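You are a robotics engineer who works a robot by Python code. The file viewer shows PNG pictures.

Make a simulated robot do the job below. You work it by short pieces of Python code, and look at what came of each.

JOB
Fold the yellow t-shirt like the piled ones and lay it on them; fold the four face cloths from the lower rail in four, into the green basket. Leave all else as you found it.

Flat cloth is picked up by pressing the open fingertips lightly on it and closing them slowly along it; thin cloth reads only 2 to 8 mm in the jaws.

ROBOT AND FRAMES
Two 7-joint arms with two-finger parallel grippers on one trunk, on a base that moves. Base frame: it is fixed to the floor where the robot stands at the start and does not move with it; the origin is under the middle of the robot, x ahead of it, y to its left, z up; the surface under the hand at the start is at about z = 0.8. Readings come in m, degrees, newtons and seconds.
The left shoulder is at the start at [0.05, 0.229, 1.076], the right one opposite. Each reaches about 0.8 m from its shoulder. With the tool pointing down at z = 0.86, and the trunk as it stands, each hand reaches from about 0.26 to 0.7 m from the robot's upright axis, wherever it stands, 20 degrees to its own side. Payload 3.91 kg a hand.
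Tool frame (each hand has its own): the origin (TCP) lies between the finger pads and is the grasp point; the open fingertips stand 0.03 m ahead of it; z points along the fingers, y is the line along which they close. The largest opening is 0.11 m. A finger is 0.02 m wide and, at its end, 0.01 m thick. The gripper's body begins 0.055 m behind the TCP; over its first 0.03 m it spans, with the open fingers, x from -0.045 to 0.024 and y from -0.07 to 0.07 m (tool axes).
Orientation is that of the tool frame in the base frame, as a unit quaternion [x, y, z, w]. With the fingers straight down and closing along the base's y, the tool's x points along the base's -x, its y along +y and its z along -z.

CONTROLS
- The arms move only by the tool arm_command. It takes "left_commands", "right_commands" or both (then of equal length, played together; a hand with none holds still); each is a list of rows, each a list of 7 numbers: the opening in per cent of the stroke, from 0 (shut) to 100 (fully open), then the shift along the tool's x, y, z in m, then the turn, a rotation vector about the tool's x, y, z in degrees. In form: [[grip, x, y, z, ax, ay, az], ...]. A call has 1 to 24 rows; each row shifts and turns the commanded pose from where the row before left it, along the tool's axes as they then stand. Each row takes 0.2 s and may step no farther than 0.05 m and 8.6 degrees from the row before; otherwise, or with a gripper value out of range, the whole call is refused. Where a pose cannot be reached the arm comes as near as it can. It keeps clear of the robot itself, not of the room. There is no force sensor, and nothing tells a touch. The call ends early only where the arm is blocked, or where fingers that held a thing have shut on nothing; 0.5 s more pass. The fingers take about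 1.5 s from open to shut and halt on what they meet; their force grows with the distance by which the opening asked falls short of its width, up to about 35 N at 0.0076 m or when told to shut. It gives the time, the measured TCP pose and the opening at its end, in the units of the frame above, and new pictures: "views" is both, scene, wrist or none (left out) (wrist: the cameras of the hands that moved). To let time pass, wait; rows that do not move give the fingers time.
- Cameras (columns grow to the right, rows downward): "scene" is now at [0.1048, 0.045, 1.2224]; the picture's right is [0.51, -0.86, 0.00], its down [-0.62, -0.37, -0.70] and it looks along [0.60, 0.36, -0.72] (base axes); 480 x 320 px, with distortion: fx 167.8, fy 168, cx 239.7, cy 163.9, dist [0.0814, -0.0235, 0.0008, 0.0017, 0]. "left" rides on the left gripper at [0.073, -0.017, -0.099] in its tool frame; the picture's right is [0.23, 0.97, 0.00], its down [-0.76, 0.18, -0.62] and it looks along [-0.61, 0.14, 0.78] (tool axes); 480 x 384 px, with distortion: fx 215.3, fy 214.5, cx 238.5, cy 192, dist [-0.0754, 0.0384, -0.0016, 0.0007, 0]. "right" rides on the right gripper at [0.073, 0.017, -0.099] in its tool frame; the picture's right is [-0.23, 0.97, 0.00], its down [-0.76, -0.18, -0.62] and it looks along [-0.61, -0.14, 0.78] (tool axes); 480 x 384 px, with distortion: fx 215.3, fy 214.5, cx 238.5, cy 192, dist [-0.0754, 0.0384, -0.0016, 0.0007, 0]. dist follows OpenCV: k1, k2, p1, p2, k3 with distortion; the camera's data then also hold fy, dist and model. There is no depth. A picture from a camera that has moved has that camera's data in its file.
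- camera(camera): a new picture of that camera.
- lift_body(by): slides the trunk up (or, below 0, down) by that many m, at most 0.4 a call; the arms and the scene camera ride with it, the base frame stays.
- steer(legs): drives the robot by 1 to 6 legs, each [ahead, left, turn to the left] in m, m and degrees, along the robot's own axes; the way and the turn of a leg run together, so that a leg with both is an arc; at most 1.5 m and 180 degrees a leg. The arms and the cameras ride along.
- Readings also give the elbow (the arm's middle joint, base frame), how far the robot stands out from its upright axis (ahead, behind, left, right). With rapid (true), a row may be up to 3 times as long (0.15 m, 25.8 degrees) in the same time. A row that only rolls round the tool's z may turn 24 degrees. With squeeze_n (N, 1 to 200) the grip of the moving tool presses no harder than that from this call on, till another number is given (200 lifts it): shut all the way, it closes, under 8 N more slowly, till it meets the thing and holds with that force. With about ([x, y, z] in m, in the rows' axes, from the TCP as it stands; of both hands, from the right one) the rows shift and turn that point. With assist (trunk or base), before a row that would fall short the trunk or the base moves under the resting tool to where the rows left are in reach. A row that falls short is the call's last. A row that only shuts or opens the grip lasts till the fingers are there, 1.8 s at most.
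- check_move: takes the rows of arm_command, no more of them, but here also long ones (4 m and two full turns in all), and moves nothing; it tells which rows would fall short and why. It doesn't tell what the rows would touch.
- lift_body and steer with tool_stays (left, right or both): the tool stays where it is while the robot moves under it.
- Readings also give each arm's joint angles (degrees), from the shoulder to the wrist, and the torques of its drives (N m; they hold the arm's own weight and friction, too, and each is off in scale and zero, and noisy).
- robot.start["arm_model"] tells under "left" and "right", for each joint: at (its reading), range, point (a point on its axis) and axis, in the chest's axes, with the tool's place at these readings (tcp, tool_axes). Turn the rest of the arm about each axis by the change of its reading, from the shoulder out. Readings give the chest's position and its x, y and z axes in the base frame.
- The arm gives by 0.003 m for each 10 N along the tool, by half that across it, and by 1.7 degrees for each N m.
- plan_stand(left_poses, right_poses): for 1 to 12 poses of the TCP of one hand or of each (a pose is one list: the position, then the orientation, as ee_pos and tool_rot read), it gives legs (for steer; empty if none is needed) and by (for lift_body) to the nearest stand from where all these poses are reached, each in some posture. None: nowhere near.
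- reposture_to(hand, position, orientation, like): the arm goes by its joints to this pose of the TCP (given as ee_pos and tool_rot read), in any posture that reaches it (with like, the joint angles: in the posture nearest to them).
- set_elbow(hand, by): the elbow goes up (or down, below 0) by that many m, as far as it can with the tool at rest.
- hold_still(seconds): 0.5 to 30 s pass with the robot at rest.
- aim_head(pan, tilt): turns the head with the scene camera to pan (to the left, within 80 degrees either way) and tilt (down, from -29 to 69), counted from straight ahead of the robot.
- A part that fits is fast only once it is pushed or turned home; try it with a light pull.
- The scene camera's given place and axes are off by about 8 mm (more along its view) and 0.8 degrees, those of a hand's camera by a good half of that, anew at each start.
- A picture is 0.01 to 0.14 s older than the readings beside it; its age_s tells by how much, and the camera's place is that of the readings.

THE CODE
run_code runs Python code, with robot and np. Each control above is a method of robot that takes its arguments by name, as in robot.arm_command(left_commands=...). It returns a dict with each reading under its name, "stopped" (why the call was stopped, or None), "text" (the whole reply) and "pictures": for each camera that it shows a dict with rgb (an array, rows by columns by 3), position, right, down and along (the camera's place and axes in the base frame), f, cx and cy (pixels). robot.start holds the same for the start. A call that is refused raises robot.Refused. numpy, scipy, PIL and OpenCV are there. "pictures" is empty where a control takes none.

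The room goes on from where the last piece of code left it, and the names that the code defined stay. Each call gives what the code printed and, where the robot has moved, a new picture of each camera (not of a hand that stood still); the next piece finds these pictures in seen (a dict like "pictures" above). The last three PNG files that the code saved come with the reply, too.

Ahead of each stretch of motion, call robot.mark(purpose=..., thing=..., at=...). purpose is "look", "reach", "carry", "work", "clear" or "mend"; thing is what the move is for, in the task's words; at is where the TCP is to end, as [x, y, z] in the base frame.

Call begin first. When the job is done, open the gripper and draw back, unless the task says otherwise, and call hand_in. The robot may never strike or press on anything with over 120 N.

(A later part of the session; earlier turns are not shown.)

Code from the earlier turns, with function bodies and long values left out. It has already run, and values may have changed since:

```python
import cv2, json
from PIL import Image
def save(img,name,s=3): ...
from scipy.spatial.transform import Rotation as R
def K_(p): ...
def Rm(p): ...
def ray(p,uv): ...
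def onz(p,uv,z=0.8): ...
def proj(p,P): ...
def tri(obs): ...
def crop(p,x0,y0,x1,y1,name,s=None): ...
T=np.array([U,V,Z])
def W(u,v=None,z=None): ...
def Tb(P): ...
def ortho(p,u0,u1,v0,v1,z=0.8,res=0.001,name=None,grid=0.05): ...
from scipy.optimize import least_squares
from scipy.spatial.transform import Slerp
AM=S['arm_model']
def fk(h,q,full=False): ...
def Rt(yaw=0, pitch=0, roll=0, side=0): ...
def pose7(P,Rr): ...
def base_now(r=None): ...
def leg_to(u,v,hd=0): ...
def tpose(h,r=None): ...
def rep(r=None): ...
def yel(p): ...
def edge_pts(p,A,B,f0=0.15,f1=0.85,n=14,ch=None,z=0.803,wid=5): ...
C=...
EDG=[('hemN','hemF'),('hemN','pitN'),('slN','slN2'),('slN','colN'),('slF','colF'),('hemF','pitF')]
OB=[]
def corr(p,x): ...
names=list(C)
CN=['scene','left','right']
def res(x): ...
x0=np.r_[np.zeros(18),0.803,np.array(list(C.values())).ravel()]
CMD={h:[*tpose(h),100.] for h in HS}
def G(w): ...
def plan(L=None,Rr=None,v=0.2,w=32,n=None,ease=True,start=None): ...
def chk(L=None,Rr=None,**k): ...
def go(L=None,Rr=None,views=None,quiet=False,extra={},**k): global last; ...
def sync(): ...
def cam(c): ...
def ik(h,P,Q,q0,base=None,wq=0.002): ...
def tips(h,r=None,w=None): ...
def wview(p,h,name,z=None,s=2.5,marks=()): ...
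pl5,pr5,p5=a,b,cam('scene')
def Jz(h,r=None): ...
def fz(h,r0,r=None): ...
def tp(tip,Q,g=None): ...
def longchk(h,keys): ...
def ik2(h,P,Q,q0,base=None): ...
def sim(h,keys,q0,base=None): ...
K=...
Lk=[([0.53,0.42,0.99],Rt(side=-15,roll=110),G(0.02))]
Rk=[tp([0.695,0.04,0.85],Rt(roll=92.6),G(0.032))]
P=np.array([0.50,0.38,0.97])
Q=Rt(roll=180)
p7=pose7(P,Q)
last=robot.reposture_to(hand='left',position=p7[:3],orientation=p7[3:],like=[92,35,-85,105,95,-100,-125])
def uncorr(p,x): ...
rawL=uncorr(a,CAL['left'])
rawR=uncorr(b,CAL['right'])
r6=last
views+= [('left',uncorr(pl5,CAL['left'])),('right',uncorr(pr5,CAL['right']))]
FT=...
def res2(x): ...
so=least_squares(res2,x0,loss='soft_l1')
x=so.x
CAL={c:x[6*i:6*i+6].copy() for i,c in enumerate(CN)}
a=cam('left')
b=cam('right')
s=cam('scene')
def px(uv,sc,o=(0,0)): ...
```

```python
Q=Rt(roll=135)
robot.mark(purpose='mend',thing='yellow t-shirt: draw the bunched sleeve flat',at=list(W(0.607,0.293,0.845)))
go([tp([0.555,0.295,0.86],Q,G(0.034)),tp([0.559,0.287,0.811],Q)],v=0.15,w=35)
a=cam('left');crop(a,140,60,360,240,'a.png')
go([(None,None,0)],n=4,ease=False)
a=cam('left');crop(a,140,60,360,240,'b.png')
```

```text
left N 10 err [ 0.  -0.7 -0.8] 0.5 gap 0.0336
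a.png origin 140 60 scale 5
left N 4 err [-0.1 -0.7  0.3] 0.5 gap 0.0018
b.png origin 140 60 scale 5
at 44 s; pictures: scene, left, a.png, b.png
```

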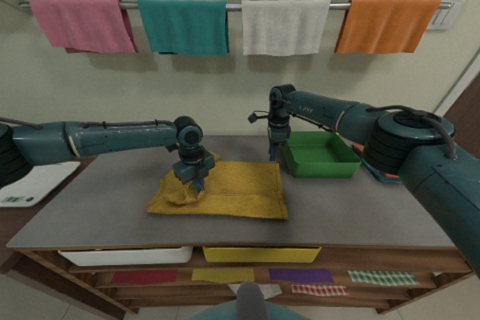

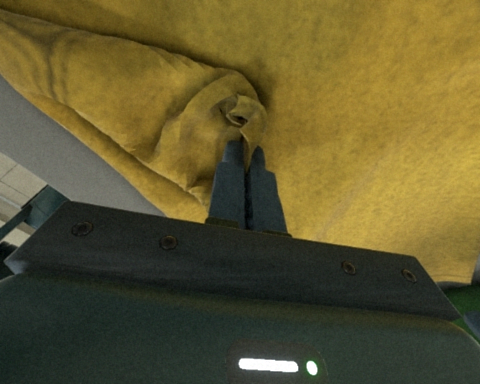

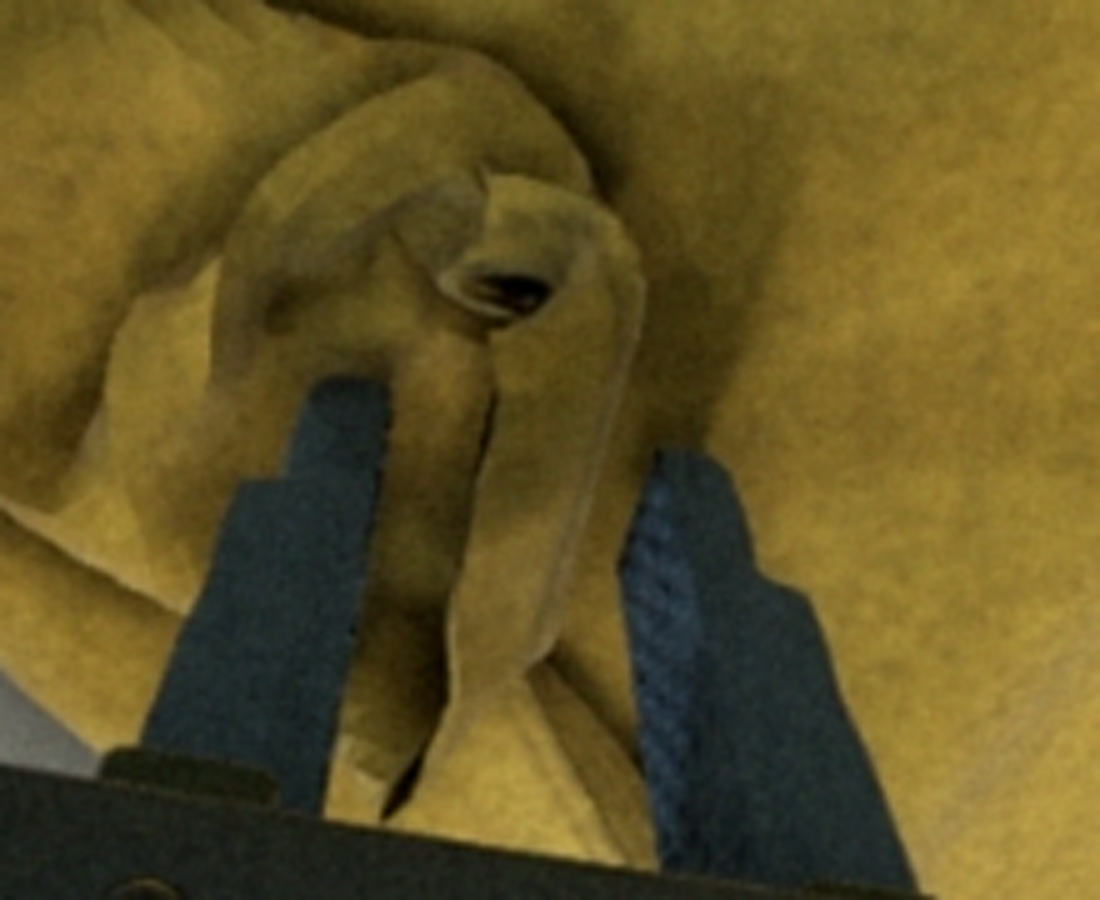

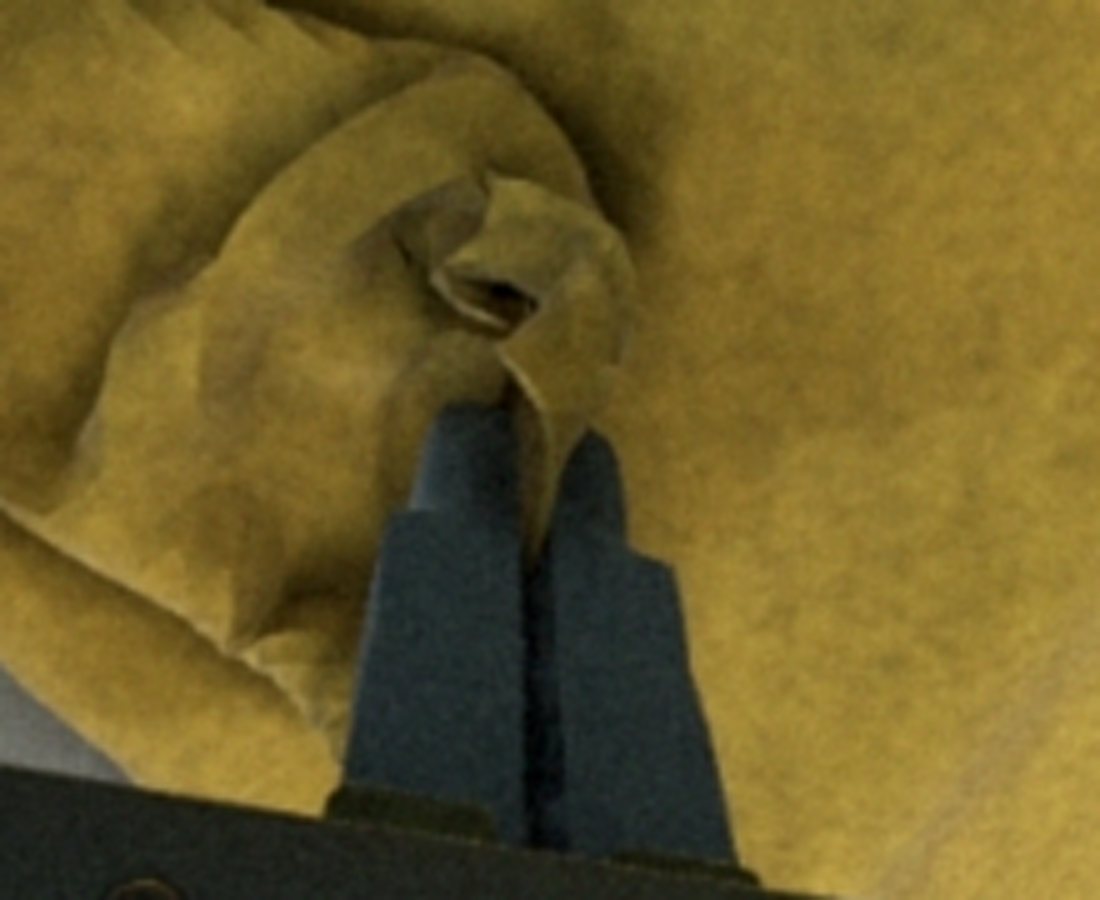

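```python
Q2=Rt(pitch=-22,side=8,roll=130)
Lk=[tp([0.575,0.286,0.822],Rt(pitch=-10,side=4,roll=133)),tp([0.597,0.285,0.814],Q2)]
chk(Lk,v=0.05,w=20)
go(Lk,v=0.05,w=20)
a=cam('left');s=cam('scene');crop(s,120,110,360,270,'a.png');ortho(a,0.42,0.75,0.15,0.5,z=0.81,res=0.0004,name='b.png');
```

```text
8 rows; every row is in reach
left N 8 err [-0.4 -0.5 -0.4] 0.4 gap 0.0018
a.png origin 120 110 scale 5
at 46 s; pictures: scene, left, a.png, b.png
```

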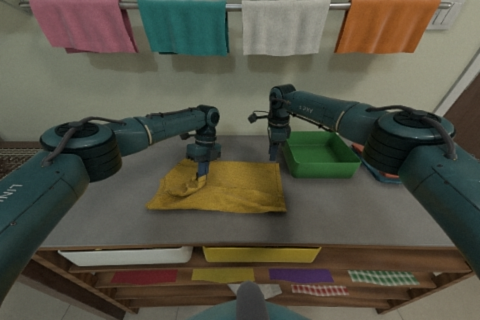

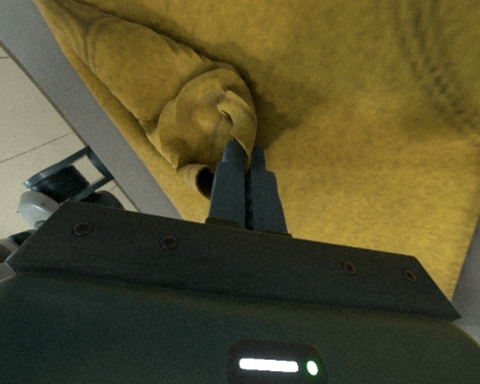

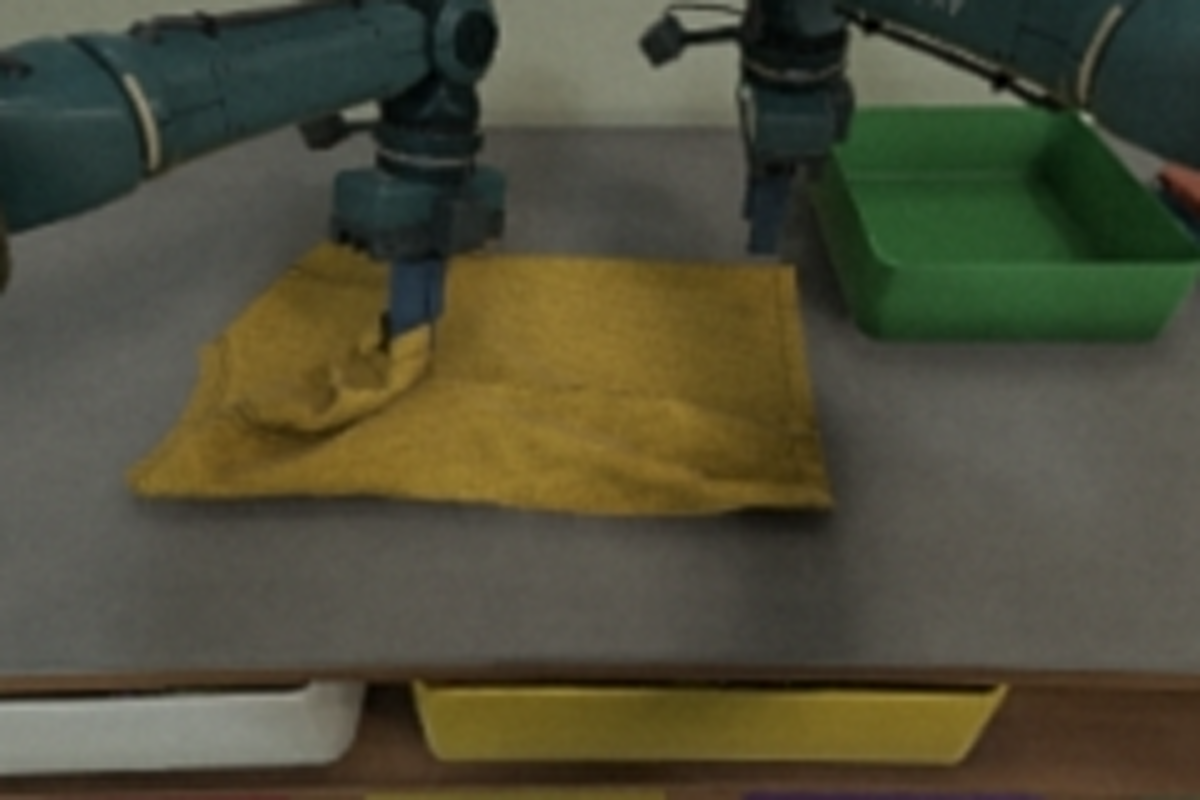

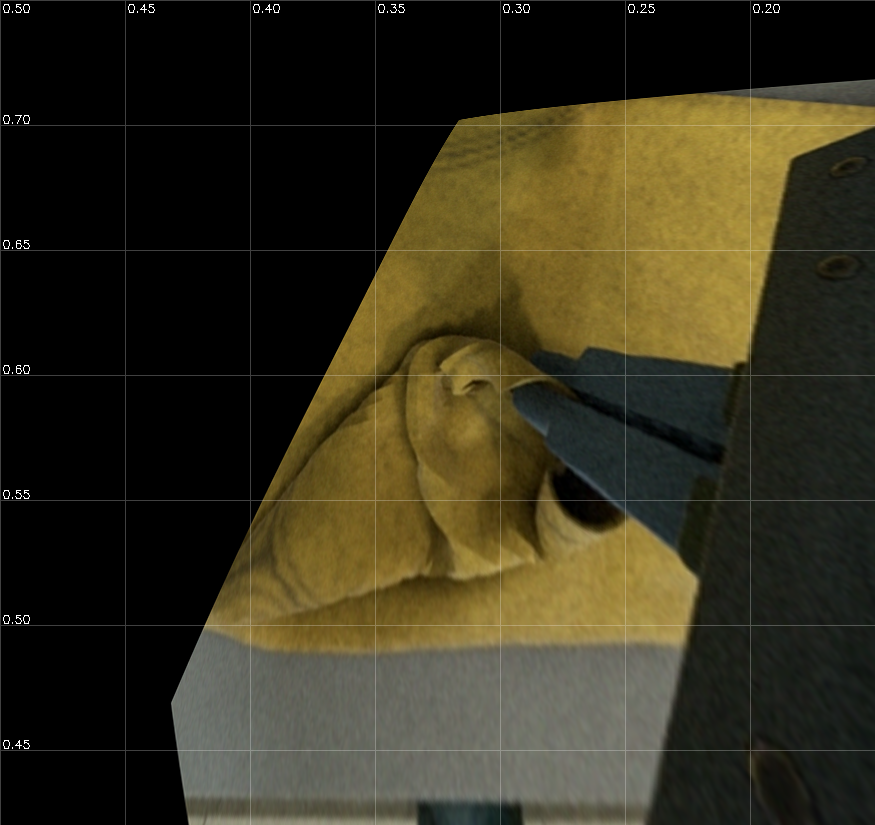

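```python
Lk=[tp([0.56,0.287,0.88],Rt(pitch=-10,side=10,roll=115)),tp([0.475,0.295,0.915],Rt(pitch=5,side=18,roll=95))]
chk(Lk,v=0.1,w=25)
robot.mark(purpose='mend',thing='yellow t-shirt: hang the near sleeve out straight',at=list(W(Lk[-1][0])))
go(Lk,v=0.1,w=25)
a=cam('left');s=cam('scene');crop(s,120,110,360,270,'a.png');ortho(s,0.4,0.9,-0.1,0.55,z=0.803,res=0.0007,name='b.png');
```

```text
11 rows; every row is in reach
left N 11 err [-1.1 -0.1 -0.7] 0.1 gap 0.0018
a.png origin 120 110 scale 5
at 49 s; pictures: scene, left, a.png, b.png
```

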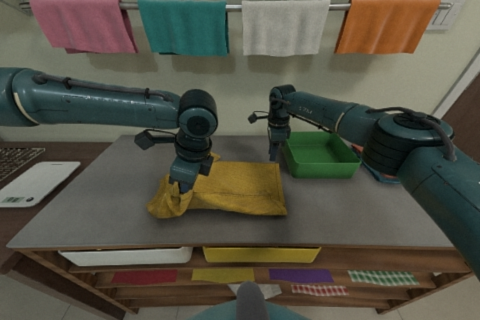

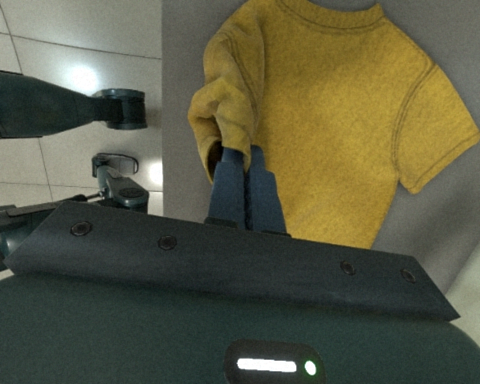

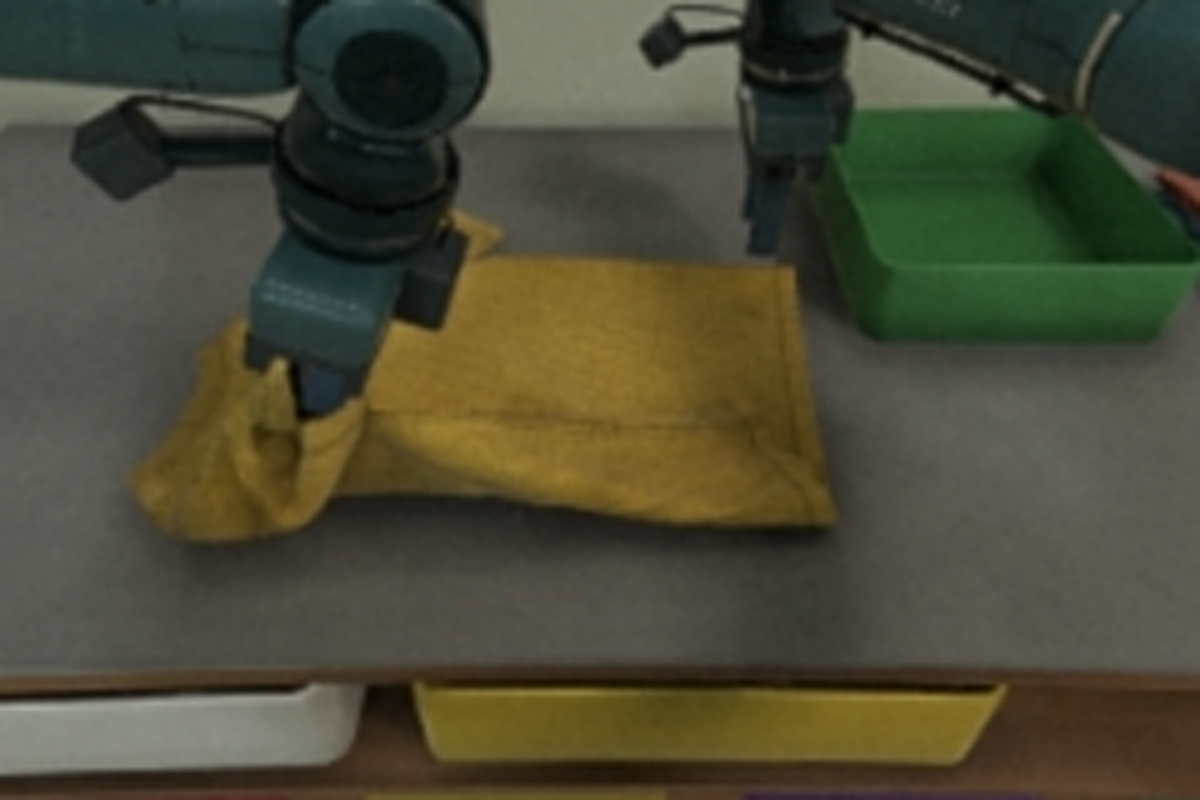

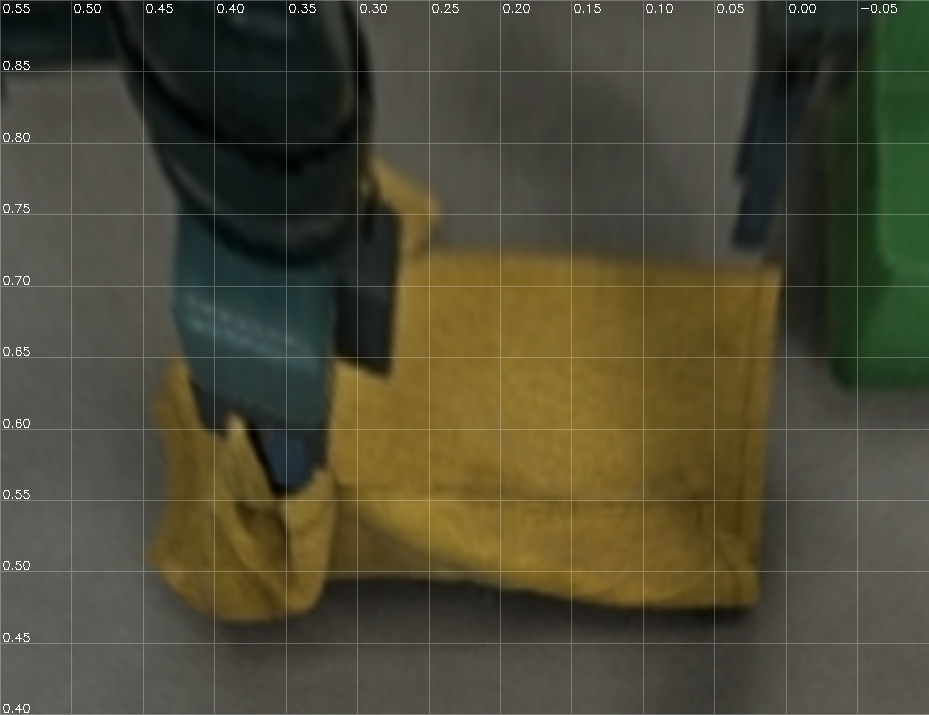

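```python
crop(a,160,0,320,230,'a.png');crop(s,135,165,225,230,'b.png')
b=cam('right');crop(b,0,0,480,260,'c.png')
```

```text
a.png origin 160 0 scale 4
b.png origin 135 165 scale 15
c.png origin 0 0 scale 2
at 49 s; pictures: a.png, b.png, c.png
```

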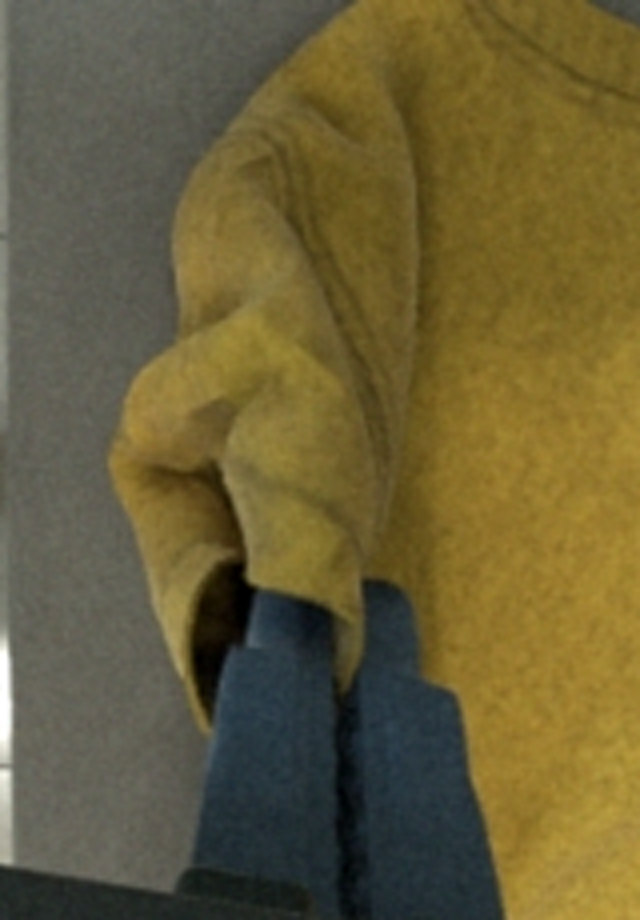

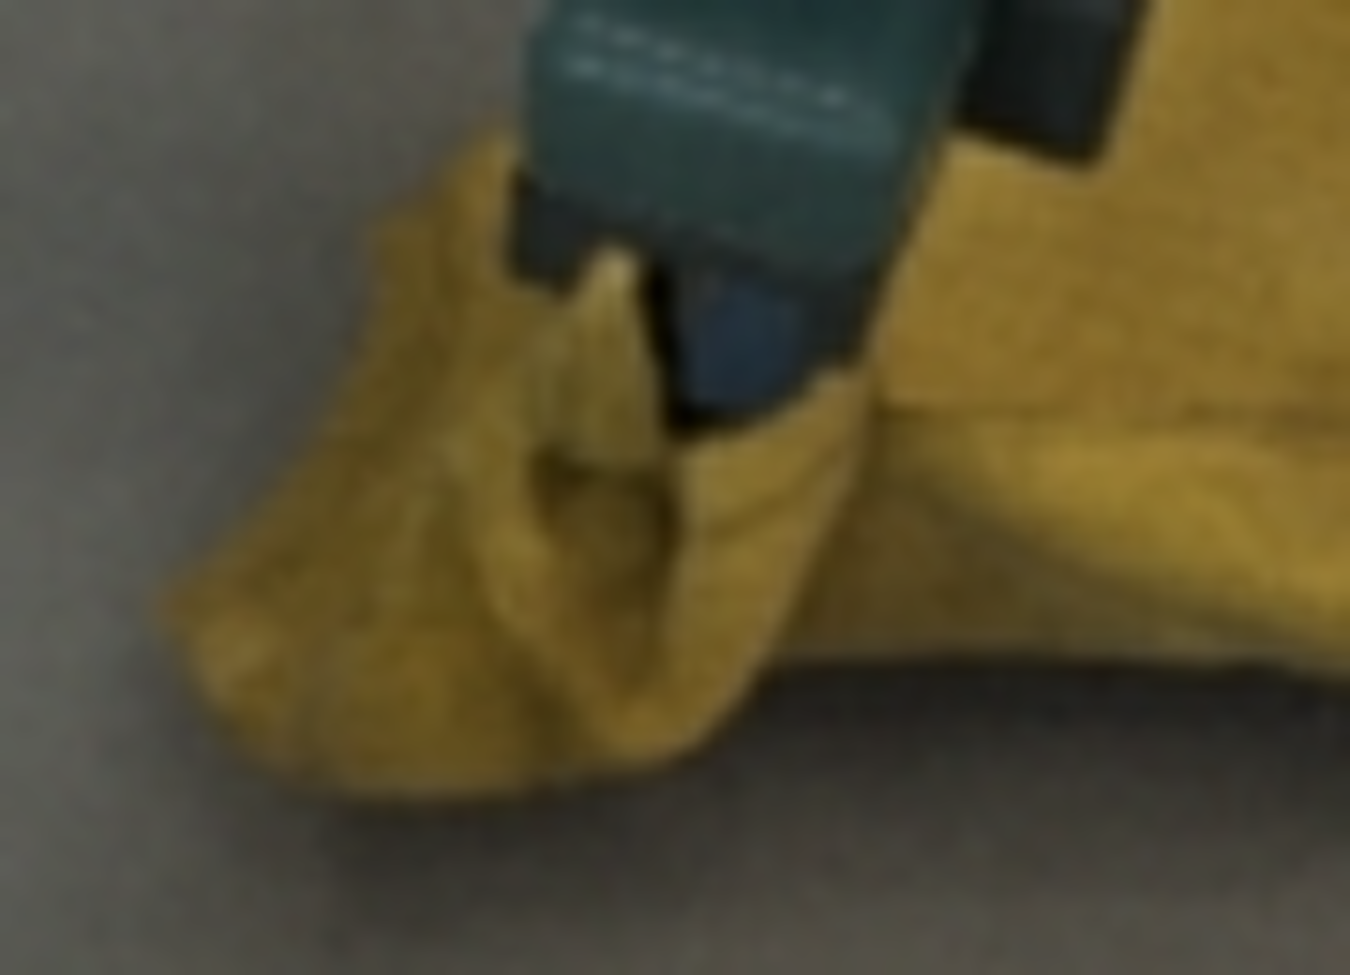

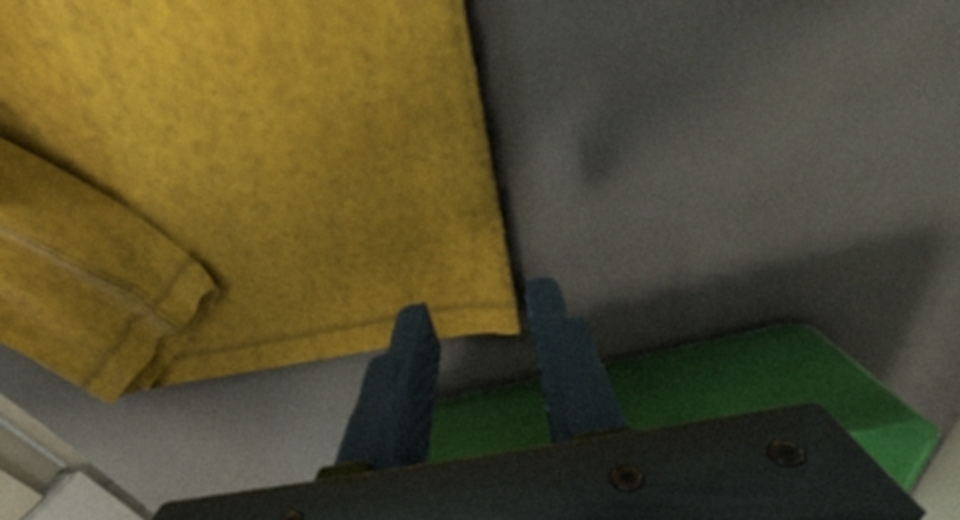

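```python
Lk=[tp([0.495,0.298,0.885],Rt(pitch=-15,side=10,roll=100)),tp([0.54,0.302,0.84],Rt(pitch=-28,side=5,roll=108)),tp([0.575,0.305,0.814],Rt(pitch=-32,side=3,roll=115))]
chk(Lk,v=0.08,w=25)
robot.mark(purpose='mend',thing='yellow t-shirt: lay the near sleeve flat',at=list(W(Lk[-1][0])))
go(Lk,v=0.08,w=25)
a=cam('left');s=cam('scene');crop(s,120,110,360,270,'a.png');ortho(s,0.4,0.9,-0.1,0.55,z=0.803,res=0.0007,name='b.png');
```

```text
14 rows; every row is in reach
left N 14 err [-1.1 -0.2 -0.1] 0.2 gap 0.0018
a.png origin 120 110 scale 5
at 53 s; pictures: scene, left, a.png, b.png
```

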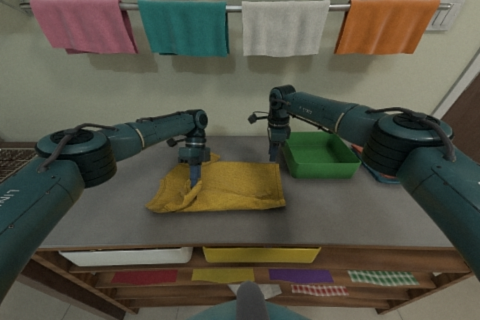

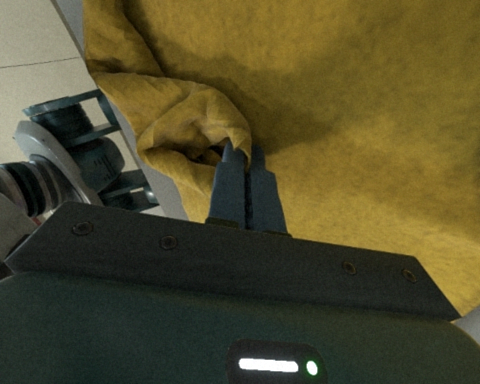

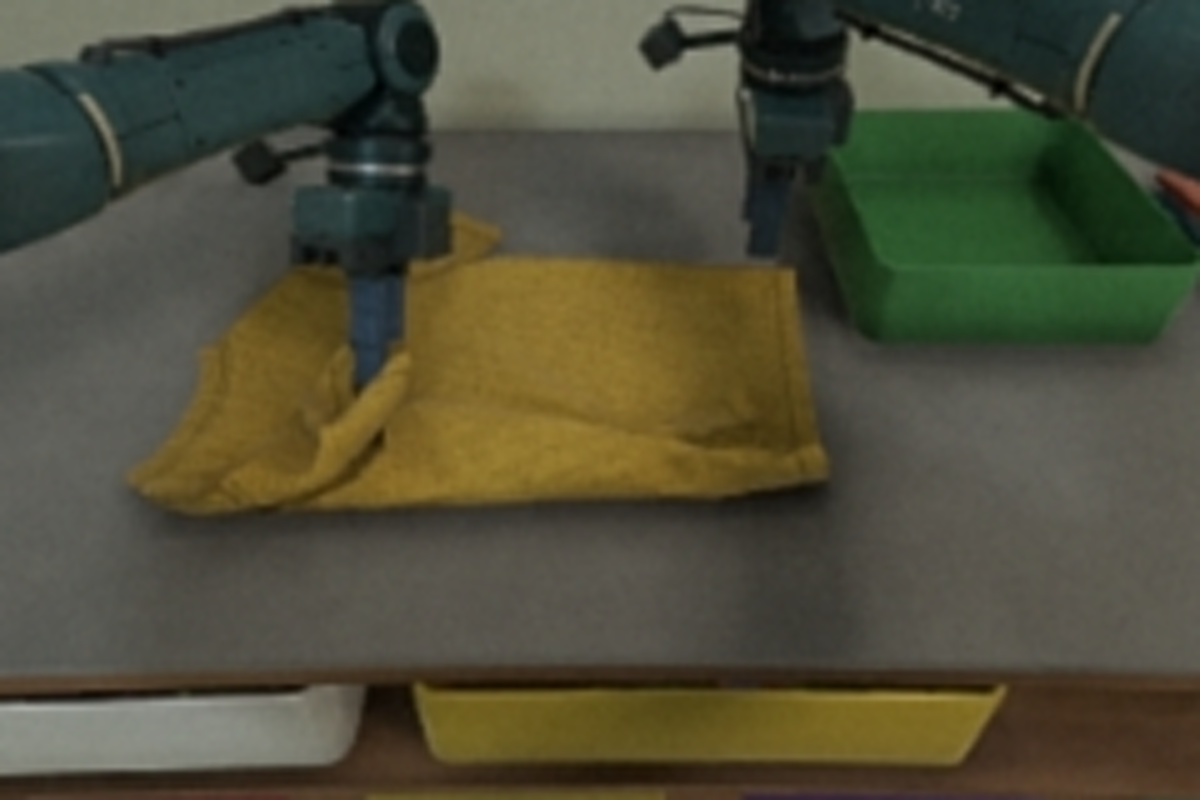

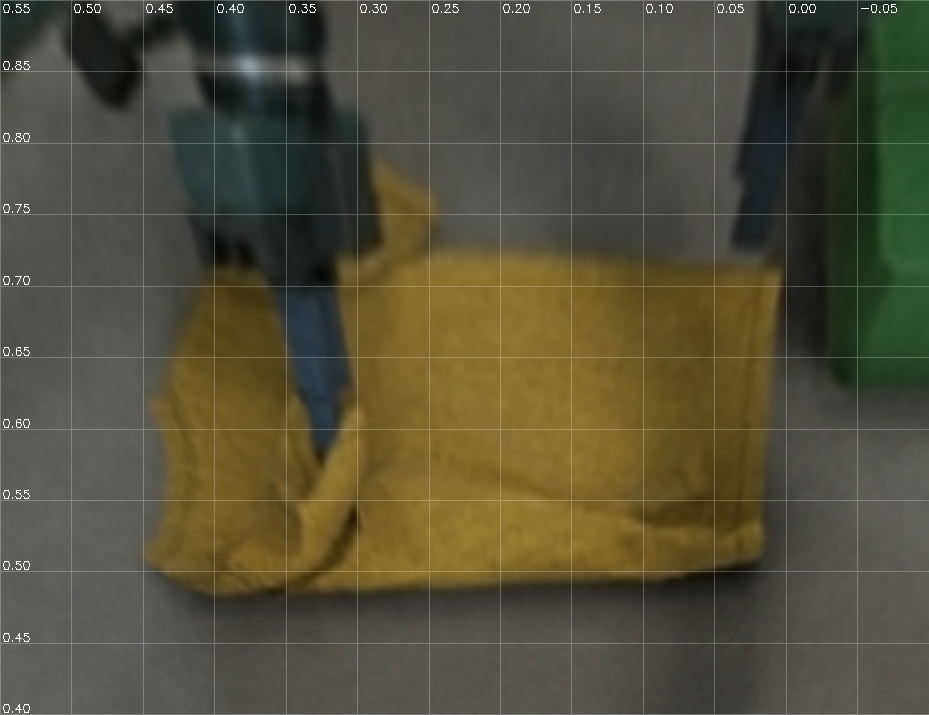

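```python
robot.mark(purpose='clear',thing='yellow t-shirt, near sleeve',at=list(W(0.575,0.32,0.92)))
go([(CMD['left'][0]+[0.002,0,0.003],None,G(0.018))],n=2,ease=False)
Lk=[tp([0.61,0.305,0.84],Rt(pitch=-22,side=3,roll=115),G(0.02)),tp([0.585,0.32,0.90],Rt(roll=110),G(0.03))]
Rk=[tp([0.63,0.045,0.86],Rt(roll=92)),tp([0.55,0.055,0.87],Rt(roll=92))]
chk(Lk,Rk,v=0.12)
go(Lk,Rk,v=0.12)
a=cam('left');b=cam('right');s=cam('scene');crop(s,120,110,360,270,'a.png');ortho(a,0.42,0.75,0.15,0.5,z=0.81,res=0.0004,name='b.png');ortho(b,0.42,0.75,-0.05,0.25,z=0.81,res=0.0004,name='c.png');
```

```text
left N 2 err [-0.  -0.6 -0.6] 0.3 gap 0.018
8 rows; every row is in reach
left N 8 err [0.2 0.3 0. ] 0.3 gap 0.0306
right N 8 err [-0.2  0.7  0.3] 0.2 gap 0.0324
a.png origin 120 110 scale 5
at 56 s; pictures: scene, right, left, a.png, b.png, c.png
```

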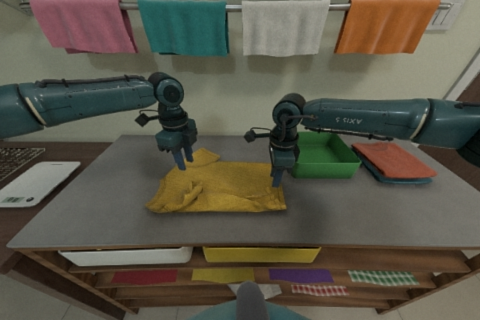

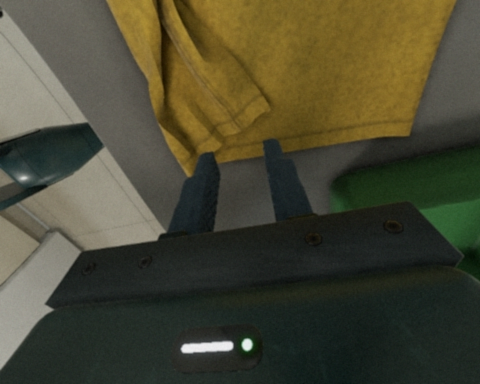

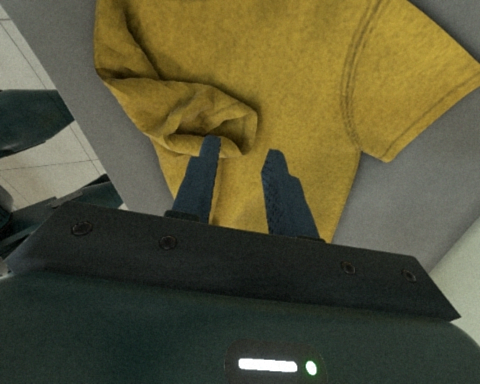

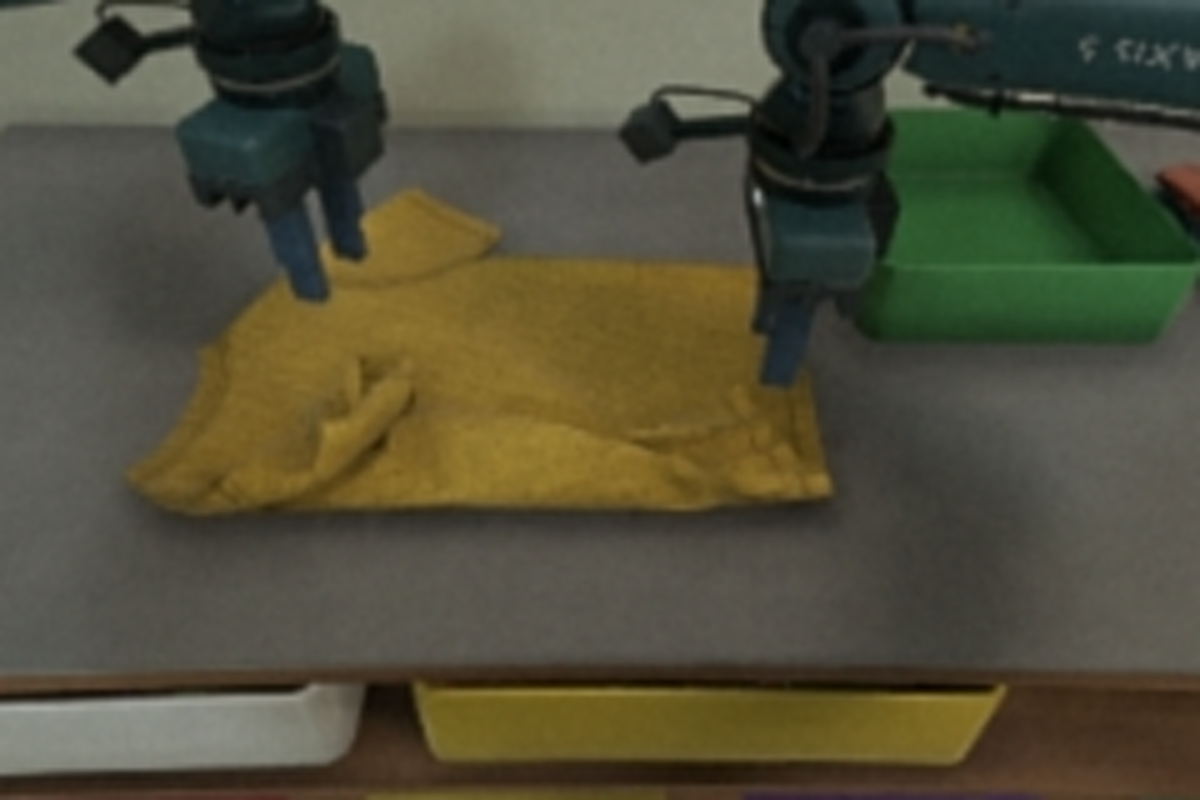

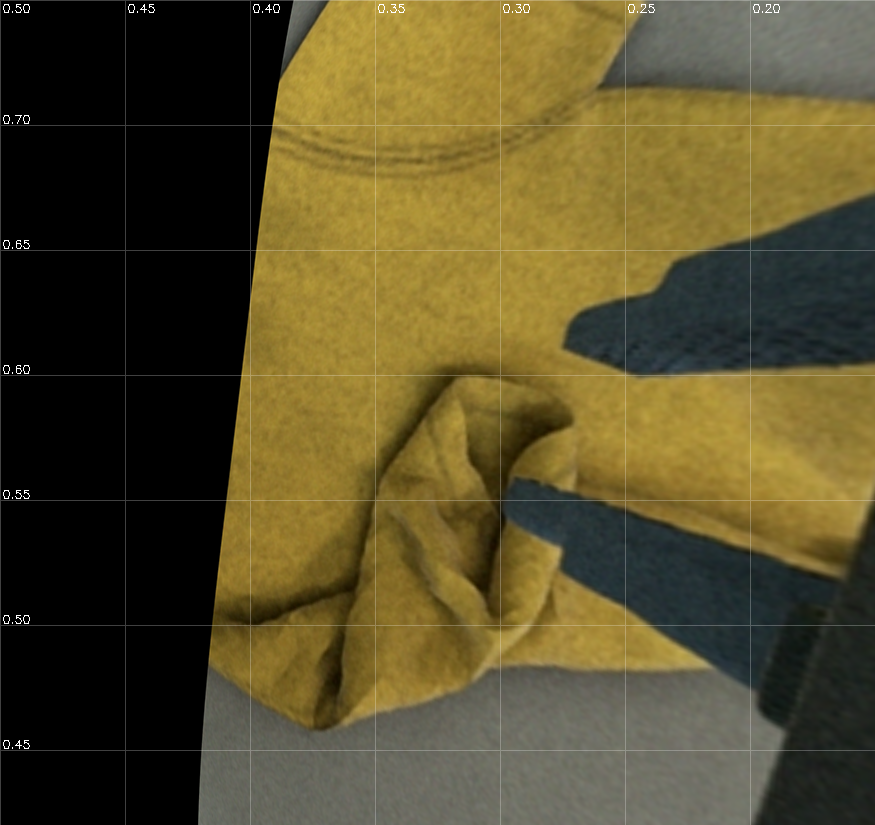

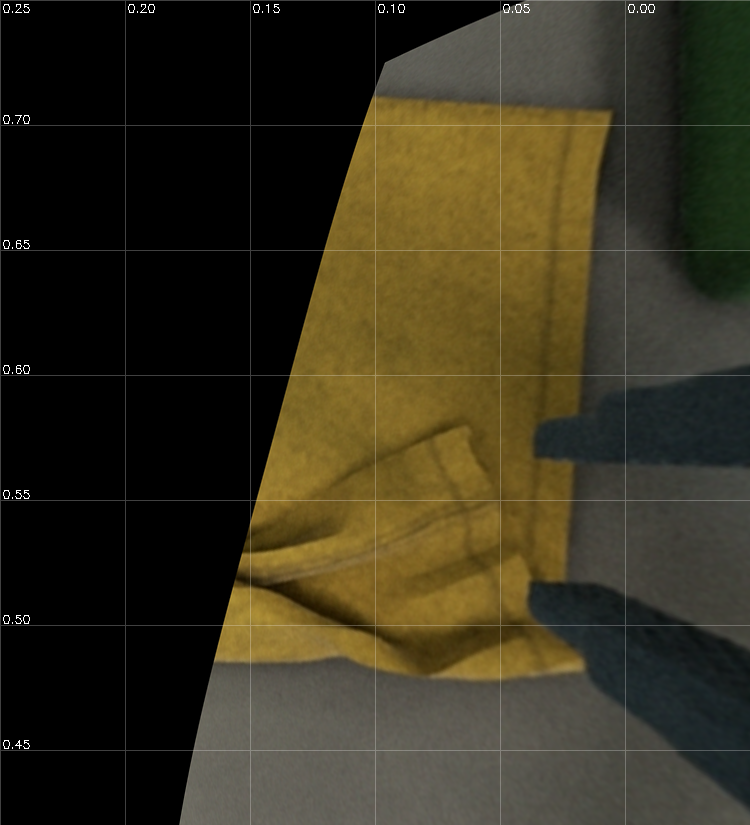

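```python
def enh(p,x0,y0,x1,y1,name,n=4,c=None):
    ims=[p['rgb'].astype(float)]+([robot.camera(camera=c)['pictures'][c]['rgb'].astype(float) for i in range(n-1)] if c else [])
    im=np.mean(ims,0)[y0:y1,x0:x1];s=int(min(1400/(x1-x0),1000/(y1-y0)))
    im=cv2.resize(im,None,fx=s,fy=s,interpolation=cv2.INTER_CUBIC)
    im=im+1.0*(im-cv2.GaussianBlur(im,(0,0),s*2.5))
    im=np.clip(im*255/np.percentile(im,99.7),0,255).astype('u1');Image.fromarray(im).save(name);print(name,'origin',x0,y0,'scale',s)
enh(a,80,10,280,190,'a.png',c='left');enh(s,140,165,230,220,'b.png',c='scene');enh(b,100,0,300,185,'c.png',c='right')
```

```text
a.png origin 80 10 scale 5
b.png origin 140 165 scale 15
c.png origin 100 0 scale 5
at 56 s; pictures: a.png, b.png, c.png
```

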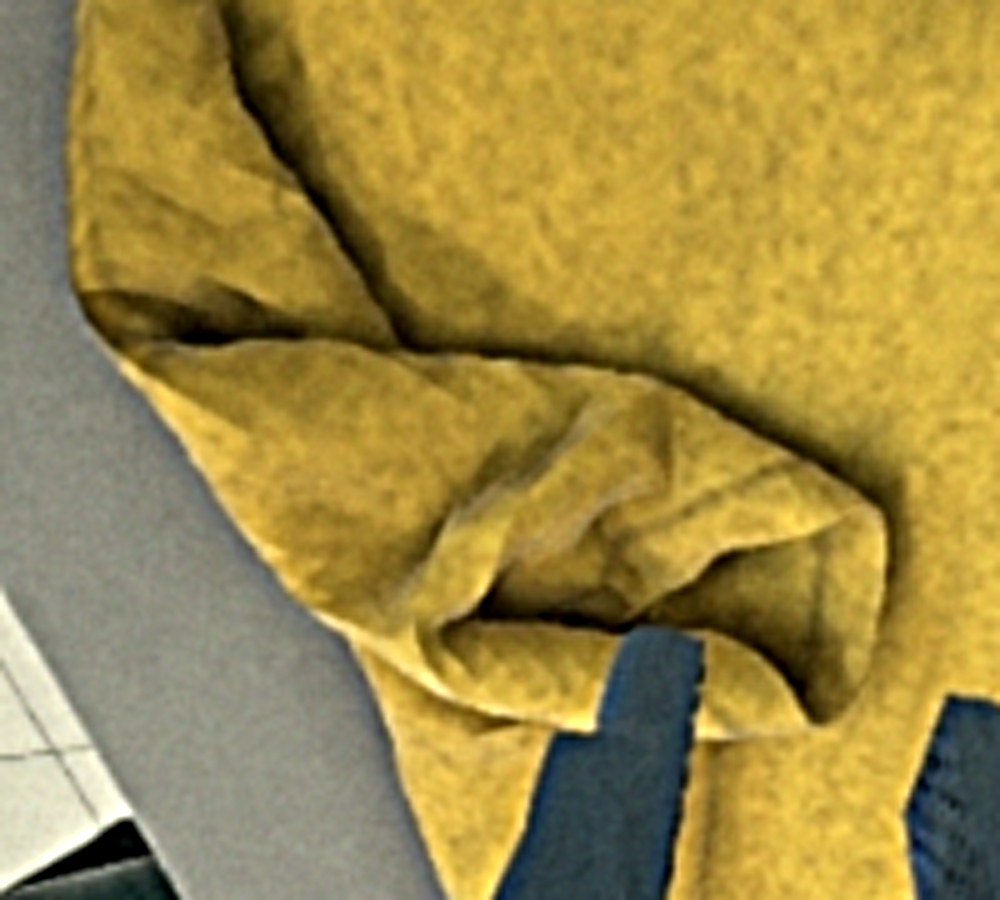

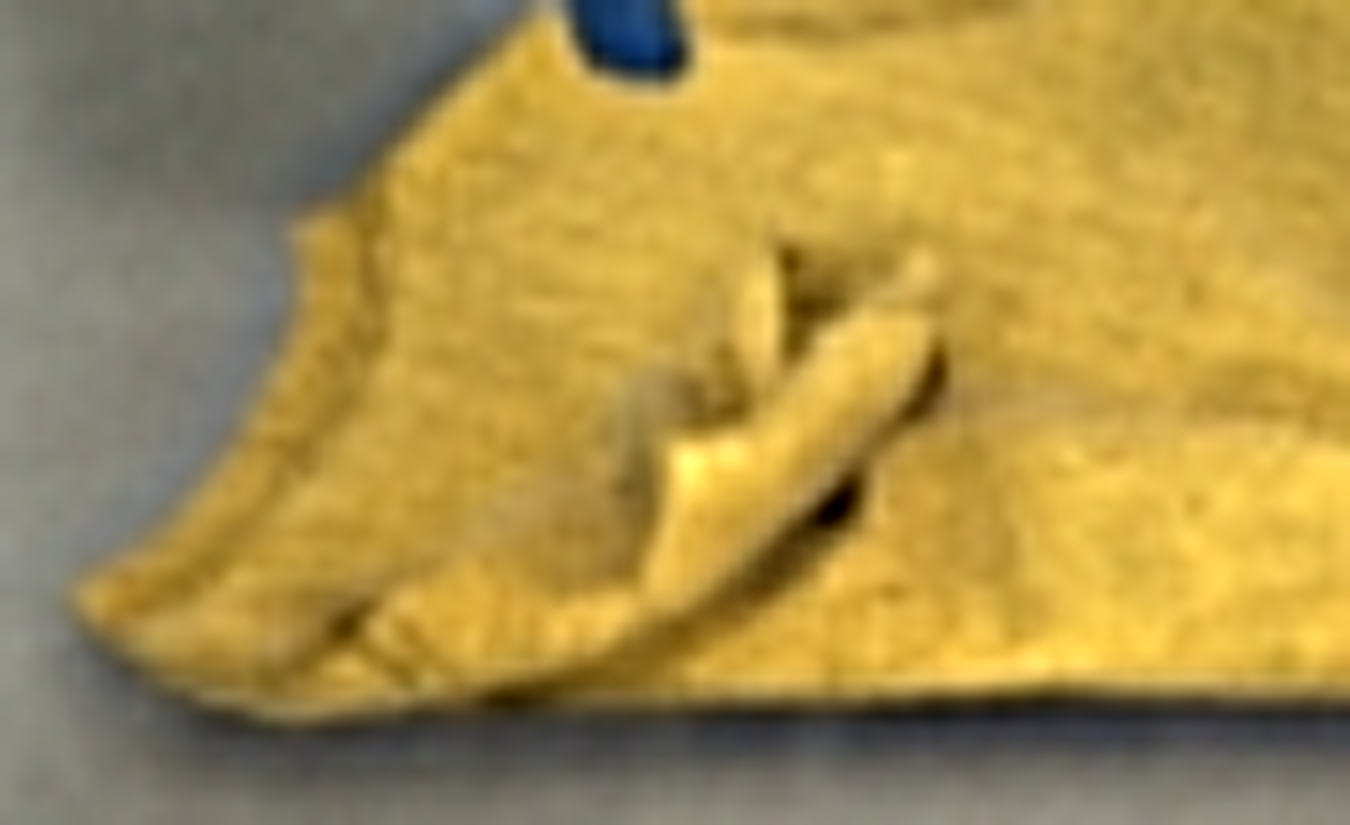

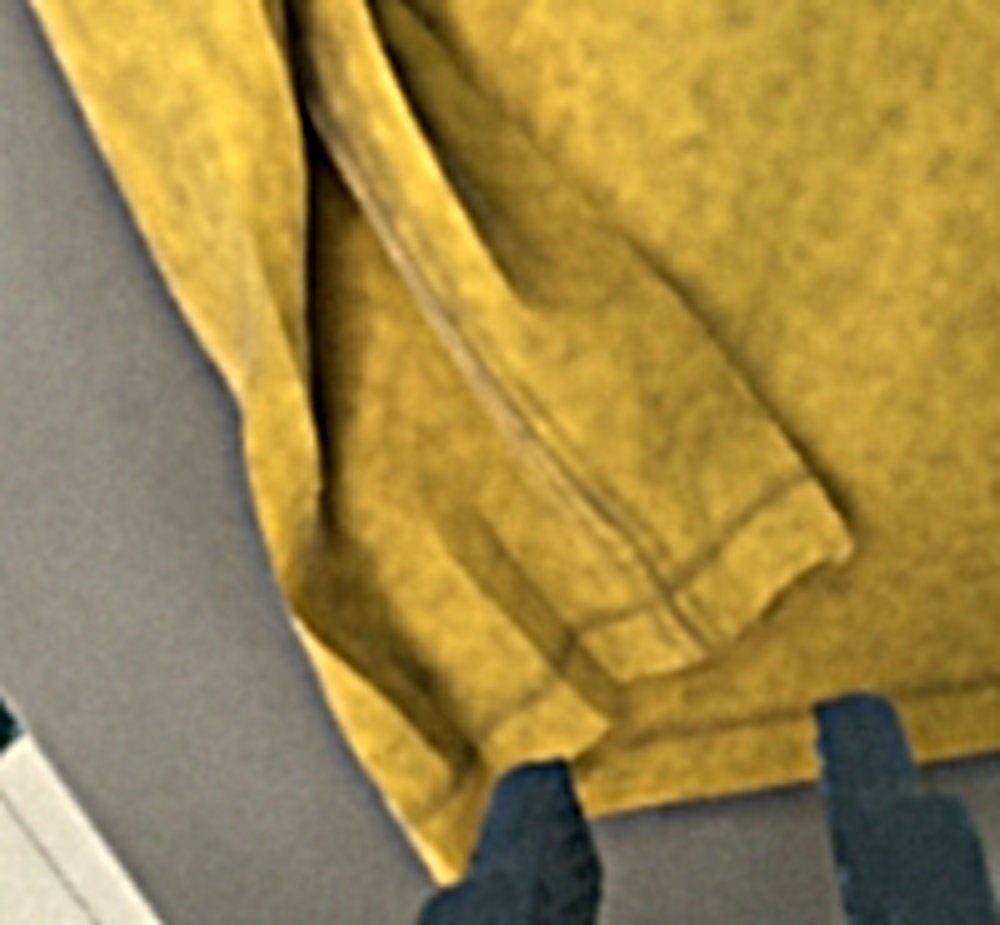

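```python
for n,ua,us in[('V',(630,615),(765,400)),('far',(880,510),(770,250)),('under',(820,720),(930,270))]:
    X,e=tri([(a,px(ua,5,(80,10))),(s,px(us,15,(140,165)))]);print(n,Tb(X),e)
print(Tb(onz(b,[px((700,655),5,(100,0)),px((620,550),5,(100,0))],0.808)))
pa0=a
Lk=[tp([0.555,0.312,0.85],Rt(roll=170),G(0.024))];Rk=[tp([0.545,0.066,0.825],Rt(roll=75),G(0.024))]
chk(Lk,Rk,v=0.1)
robot.mark(purpose='mend',thing='yellow t-shirt: take the near flap by sleeve tip and hem seam',at=list(W(0.545,0.066,0.83)))
go(Lk,Rk,v=0.1)
a=cam('left');b=cam('right');enh(a,130,40,350,220,'a.png',c='left');wview(b,'right','b.png',0.805);wview(a,'left','c.png',0.82)
```

```text
V [0.5462 0.3119 0.826 ] [array([-3. , -3.2]), array([ 1.2, -0.7])]
far [0.5963 0.3239 0.8191] [array([-2.6, -3. ]), array([ 0.9, -0.7])]
under [0.5812 0.2846 0.8281] [array([-1.9, -2.1]), array([ 0.7, -0.6])]
[[0.5487 0.0507 0.808 ]
 [0.5401 0.0733 0.808 ]]
11 rows; every row is in reach
left N 11 err [-0.7 -0.6  0.1] 0.3 gap 0.0246
right N 11 err [-0.1 -0.2 -0.2] 0.3 gap 0.0234
a.png origin 130 40 scale 5
at 58 s; pictures: scene, right, left, a.png, b.png, c.png
```

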